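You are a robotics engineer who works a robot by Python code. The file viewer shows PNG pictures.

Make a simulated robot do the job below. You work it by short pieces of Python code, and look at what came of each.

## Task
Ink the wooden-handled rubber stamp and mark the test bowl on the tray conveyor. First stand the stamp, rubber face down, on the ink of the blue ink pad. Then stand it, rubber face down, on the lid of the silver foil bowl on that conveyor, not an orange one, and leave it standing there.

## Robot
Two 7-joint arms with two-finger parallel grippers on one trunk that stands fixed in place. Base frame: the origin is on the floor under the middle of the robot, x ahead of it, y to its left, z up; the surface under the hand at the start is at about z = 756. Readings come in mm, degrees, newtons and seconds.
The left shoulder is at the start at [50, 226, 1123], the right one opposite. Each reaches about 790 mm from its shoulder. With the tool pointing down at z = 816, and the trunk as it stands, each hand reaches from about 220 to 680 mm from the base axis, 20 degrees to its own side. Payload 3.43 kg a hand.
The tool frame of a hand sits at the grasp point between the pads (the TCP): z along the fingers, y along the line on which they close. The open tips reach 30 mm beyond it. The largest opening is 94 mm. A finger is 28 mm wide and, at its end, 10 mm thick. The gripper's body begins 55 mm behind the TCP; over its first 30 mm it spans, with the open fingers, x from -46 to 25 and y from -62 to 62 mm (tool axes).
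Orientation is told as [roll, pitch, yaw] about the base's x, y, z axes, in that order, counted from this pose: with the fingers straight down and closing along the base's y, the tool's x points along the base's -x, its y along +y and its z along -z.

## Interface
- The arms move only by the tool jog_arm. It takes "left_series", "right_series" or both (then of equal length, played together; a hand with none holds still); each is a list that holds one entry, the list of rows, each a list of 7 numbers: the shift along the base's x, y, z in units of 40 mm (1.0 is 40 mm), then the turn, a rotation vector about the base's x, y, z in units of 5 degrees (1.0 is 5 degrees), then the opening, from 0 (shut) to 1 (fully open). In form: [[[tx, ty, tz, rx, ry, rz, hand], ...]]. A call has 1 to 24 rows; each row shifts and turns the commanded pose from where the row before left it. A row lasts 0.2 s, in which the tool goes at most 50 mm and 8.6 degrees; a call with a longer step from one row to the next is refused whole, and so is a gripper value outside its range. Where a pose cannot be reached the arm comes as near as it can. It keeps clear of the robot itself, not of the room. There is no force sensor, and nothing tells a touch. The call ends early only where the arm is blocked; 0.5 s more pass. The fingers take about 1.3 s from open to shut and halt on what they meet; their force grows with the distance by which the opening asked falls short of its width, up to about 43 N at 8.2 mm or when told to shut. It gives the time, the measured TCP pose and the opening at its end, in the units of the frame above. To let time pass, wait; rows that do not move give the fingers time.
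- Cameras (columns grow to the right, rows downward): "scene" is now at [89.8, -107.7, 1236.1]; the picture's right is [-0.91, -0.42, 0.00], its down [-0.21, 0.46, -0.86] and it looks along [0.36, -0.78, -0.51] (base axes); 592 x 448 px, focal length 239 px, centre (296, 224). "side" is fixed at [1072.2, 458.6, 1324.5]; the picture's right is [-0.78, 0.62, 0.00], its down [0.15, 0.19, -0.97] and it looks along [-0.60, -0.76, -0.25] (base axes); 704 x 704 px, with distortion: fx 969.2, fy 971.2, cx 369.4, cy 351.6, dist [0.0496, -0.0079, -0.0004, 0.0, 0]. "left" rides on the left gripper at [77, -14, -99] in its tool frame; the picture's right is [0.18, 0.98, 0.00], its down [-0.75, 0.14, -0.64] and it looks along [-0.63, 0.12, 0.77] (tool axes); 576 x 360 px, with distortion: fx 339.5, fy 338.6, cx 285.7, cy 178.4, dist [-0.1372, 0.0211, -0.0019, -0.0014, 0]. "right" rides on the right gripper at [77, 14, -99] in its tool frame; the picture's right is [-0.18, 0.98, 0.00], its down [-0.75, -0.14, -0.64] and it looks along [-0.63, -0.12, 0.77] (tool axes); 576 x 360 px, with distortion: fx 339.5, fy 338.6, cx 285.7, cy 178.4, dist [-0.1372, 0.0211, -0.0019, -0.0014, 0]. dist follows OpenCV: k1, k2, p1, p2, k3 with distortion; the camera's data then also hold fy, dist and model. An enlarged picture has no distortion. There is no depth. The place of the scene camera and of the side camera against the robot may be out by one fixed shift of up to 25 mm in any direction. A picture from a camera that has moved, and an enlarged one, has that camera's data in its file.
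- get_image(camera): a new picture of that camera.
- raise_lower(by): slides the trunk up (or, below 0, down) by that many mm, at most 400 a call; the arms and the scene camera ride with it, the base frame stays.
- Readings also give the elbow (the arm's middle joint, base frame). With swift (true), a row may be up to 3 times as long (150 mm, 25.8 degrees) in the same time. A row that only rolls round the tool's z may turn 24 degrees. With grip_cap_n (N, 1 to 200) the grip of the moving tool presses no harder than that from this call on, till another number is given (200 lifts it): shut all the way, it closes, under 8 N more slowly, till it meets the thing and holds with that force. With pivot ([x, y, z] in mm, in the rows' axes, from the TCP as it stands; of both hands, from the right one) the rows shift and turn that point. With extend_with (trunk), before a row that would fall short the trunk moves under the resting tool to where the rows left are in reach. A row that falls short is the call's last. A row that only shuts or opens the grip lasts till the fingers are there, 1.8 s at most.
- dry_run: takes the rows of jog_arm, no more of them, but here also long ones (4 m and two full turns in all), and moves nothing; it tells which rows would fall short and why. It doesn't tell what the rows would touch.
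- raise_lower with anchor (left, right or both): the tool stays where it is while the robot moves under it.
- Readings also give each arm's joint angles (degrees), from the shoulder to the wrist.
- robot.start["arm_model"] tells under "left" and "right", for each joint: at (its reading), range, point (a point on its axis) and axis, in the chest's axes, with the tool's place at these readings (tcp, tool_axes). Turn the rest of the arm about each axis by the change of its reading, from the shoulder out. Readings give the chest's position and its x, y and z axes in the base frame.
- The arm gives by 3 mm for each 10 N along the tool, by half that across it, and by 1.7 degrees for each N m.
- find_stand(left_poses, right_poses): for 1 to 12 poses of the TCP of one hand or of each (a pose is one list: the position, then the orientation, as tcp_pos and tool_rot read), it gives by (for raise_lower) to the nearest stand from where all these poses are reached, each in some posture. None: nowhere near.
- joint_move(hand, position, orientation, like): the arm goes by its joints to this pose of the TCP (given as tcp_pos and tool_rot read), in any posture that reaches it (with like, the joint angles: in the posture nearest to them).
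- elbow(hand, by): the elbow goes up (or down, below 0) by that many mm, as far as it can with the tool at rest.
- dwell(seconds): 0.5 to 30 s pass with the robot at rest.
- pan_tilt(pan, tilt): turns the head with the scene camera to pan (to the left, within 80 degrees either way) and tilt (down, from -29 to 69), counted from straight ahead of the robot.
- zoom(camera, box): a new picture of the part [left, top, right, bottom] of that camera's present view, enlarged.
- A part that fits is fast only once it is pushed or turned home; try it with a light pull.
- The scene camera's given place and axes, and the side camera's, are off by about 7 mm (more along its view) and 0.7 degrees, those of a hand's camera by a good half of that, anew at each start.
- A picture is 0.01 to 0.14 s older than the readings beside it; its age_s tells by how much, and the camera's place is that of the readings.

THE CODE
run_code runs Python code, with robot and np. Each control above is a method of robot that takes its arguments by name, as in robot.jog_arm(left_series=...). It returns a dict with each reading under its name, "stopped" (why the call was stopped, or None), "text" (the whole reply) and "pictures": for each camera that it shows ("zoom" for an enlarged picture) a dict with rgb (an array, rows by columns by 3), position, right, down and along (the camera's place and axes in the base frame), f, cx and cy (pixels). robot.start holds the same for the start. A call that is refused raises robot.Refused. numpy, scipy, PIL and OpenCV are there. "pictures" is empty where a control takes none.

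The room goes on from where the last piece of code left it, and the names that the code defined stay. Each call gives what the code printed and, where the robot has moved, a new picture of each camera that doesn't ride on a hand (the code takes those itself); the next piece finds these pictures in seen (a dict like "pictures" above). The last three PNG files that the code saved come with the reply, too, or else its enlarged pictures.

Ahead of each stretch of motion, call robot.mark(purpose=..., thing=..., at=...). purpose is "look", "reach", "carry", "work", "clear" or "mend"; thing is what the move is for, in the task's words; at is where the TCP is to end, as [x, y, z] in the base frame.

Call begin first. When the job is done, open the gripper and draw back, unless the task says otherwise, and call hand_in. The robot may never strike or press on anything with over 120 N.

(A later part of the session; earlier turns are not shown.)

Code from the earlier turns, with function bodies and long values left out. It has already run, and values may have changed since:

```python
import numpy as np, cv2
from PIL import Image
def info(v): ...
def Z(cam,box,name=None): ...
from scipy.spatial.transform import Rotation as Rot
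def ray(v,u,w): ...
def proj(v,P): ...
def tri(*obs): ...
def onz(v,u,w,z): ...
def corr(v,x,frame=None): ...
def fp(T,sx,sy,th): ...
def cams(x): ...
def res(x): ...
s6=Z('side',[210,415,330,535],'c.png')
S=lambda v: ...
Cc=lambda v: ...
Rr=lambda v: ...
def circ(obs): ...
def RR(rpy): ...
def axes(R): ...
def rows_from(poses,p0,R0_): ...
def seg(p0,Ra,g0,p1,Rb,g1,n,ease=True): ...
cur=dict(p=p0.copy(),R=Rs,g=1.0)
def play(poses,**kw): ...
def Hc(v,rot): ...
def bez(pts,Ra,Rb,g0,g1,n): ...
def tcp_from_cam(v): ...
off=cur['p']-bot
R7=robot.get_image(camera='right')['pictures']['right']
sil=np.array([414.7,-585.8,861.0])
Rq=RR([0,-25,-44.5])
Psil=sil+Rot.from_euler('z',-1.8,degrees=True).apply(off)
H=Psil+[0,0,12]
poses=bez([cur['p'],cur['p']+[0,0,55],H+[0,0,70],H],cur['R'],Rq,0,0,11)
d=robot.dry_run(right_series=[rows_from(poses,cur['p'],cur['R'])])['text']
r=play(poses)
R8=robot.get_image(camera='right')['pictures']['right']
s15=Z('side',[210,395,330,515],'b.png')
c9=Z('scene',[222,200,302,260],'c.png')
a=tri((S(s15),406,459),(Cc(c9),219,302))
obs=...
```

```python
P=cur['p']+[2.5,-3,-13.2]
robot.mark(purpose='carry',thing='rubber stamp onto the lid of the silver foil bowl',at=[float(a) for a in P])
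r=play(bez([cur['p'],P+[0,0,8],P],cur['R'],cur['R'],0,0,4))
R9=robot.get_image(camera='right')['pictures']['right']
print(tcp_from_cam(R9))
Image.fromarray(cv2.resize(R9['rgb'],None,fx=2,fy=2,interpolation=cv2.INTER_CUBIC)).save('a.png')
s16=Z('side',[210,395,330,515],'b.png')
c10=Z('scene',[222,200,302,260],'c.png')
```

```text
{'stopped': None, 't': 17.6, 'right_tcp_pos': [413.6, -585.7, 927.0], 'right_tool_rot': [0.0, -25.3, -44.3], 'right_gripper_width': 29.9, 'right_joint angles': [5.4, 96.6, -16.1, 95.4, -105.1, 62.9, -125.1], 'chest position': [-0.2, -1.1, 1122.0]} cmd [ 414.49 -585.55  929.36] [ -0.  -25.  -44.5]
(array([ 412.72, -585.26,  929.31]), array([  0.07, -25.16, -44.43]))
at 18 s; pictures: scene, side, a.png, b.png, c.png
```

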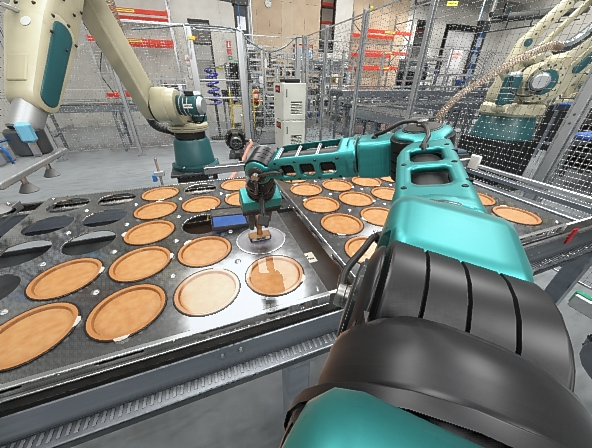

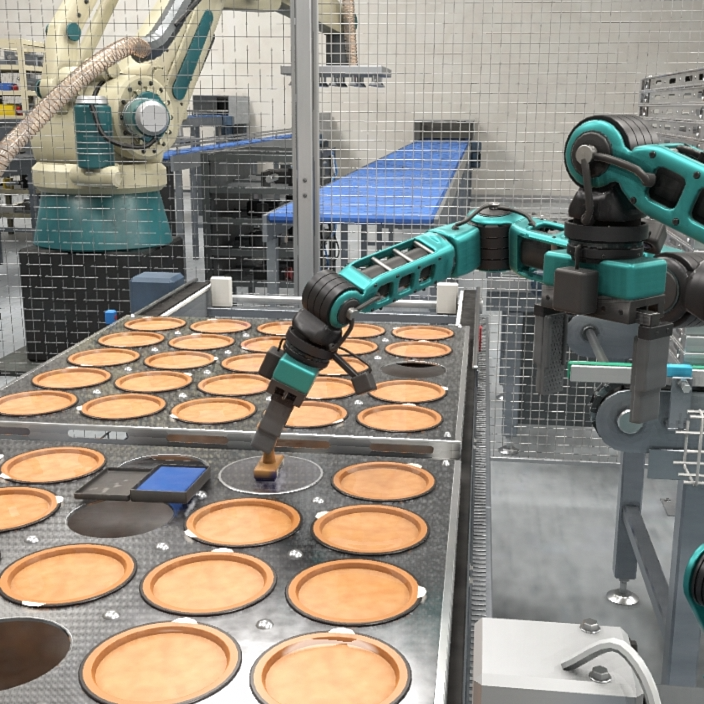

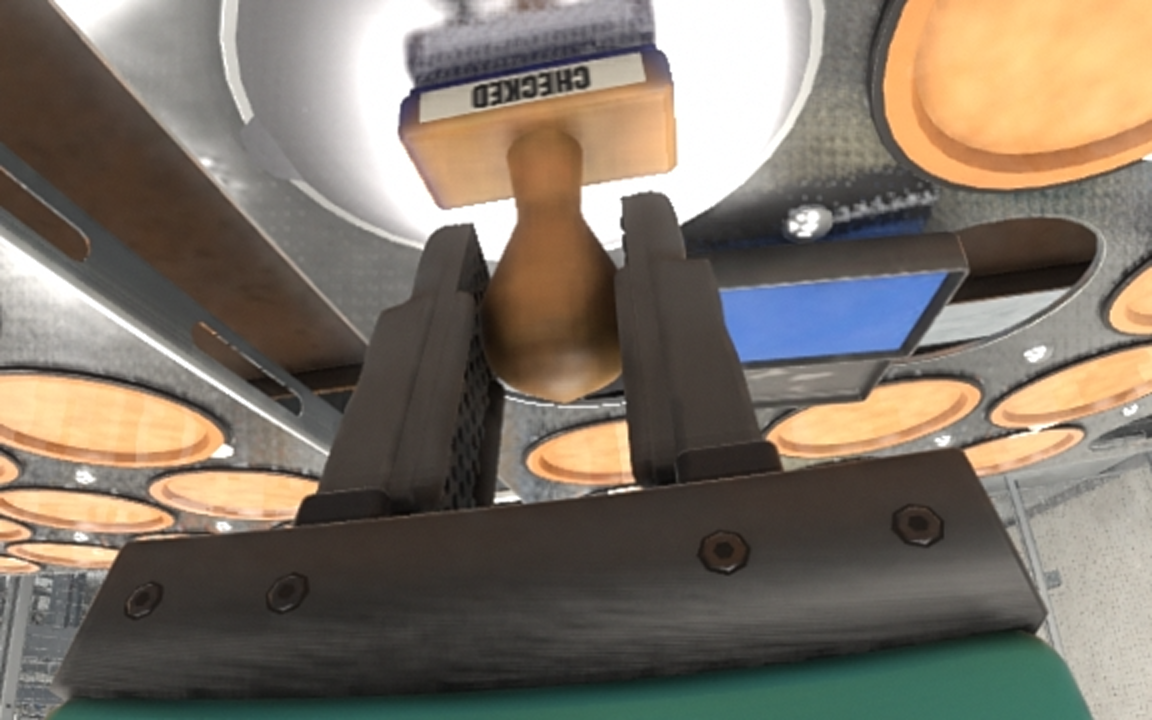

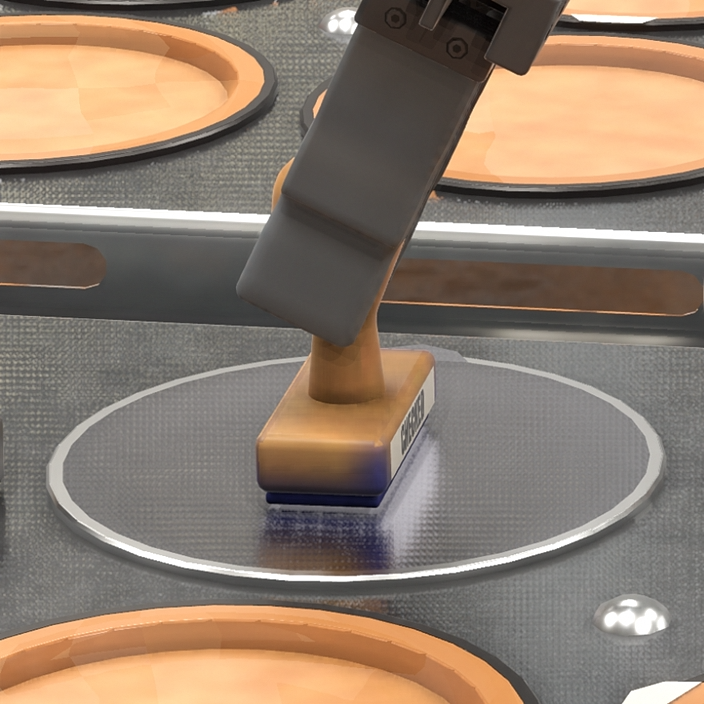

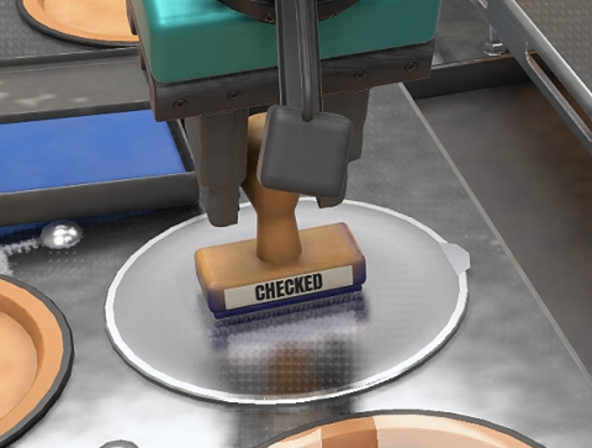

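```python
P=cur['p']+[0,0,-1.2]
robot.mark(purpose='carry',thing='rubber stamp onto the lid of the silver foil bowl',at=[float(a) for a in P])
r=play([(P,cur['R'],0.0)])
zt=axes(cur['R'])[:,2]
E=P-100*zt+[0,0,30]
robot.mark(purpose='clear',thing='rubber stamp',at=[float(a) for a in E])
poses=[(P,cur['R'],0.7)]+bez([P,P-60*zt,E],cur['R'],cur['R'],0.7,1.0,7)
d=robot.dry_run(right_series=[rows_from(poses,cur['p'],cur['R'])])['text'];print(d)
assert 'every row' in d
r=play(poses)
R10=robot.get_image(camera='right')['pictures']['right']
s17=Z('side',[210,415,330,535],'a.png')
c11=Z('scene',[160,185,310,295],'b.png')
s18=Z('side',[50,400,350,600],'c.png')
```

```text
{'stopped': None, 't': 17.9, 'right_tcp_pos': [413.6, -585.6, 926.9], 'right_tool_rot': [0.0, -25.3, -44.3], 'right_gripper_width': 29.9, 'right_joint angles': [5.3, 96.5, -16.0, 95.4, -105.3, 63.0, -125.1], 'chest position': [-0.4, -0.9, 1122.0]} cmd [ 414.49 -585.55  928.16] [ -0.  -25.  -44.5]
every row is in reach
{'stopped': None, 't': 20.5, 'right_tcp_pos': [380.6, -557.3, 1045.6], 'right_tool_rot': [0.2, -25.2, -44.4], 'right_gripper_width': 93.3, 'right_joint angles': [18.6, 114.7, -21.3, 104.2, -87.6, 67.5, -126.2], 'chest position': [-0.1, -1.3, 1121.9]} cmd [ 384.35 -555.93 1048.79] [ -0.  -25.  -44.5]
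at 20 s; pictures: scene, side, a.png, b.png, c.png
```

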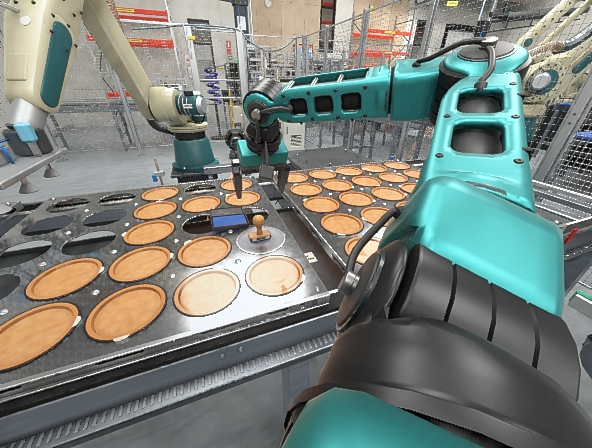

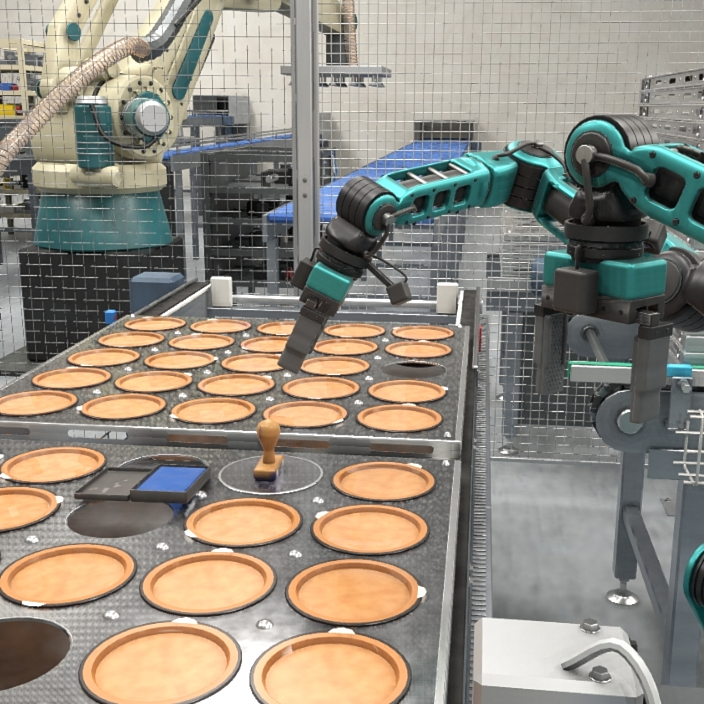

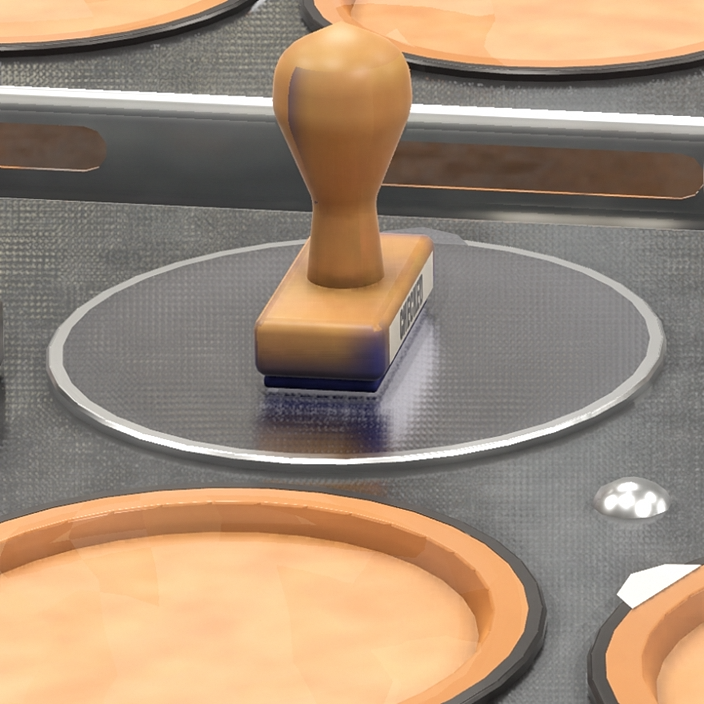

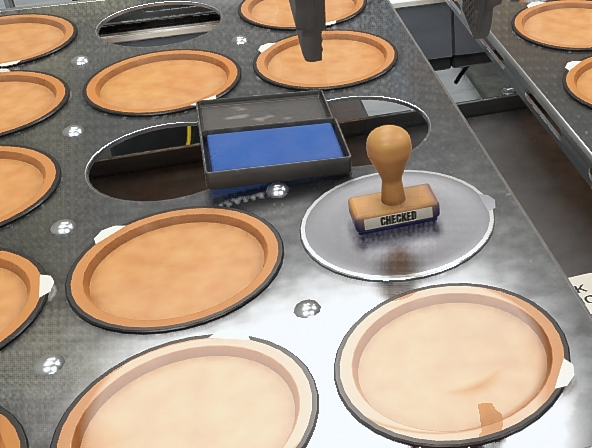

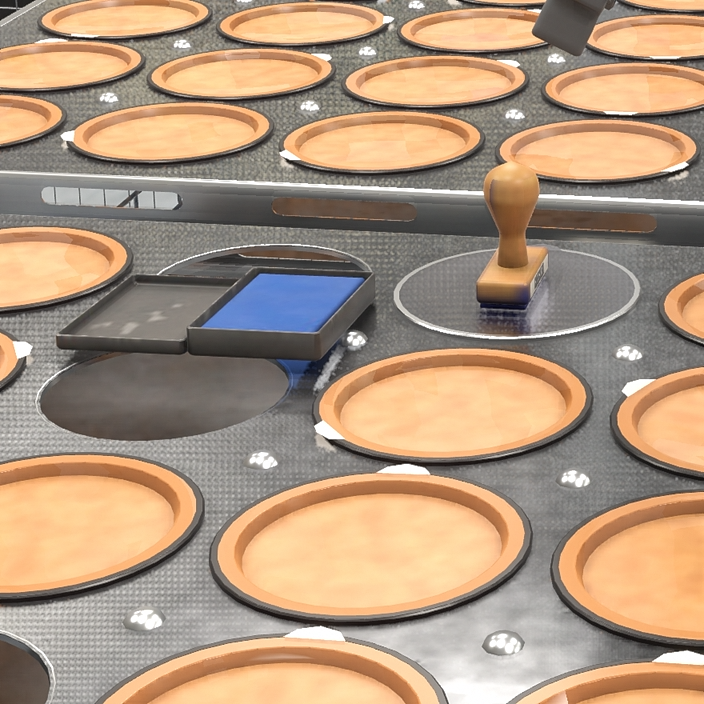

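Request:
hand_in()

```text
Handed in.
```

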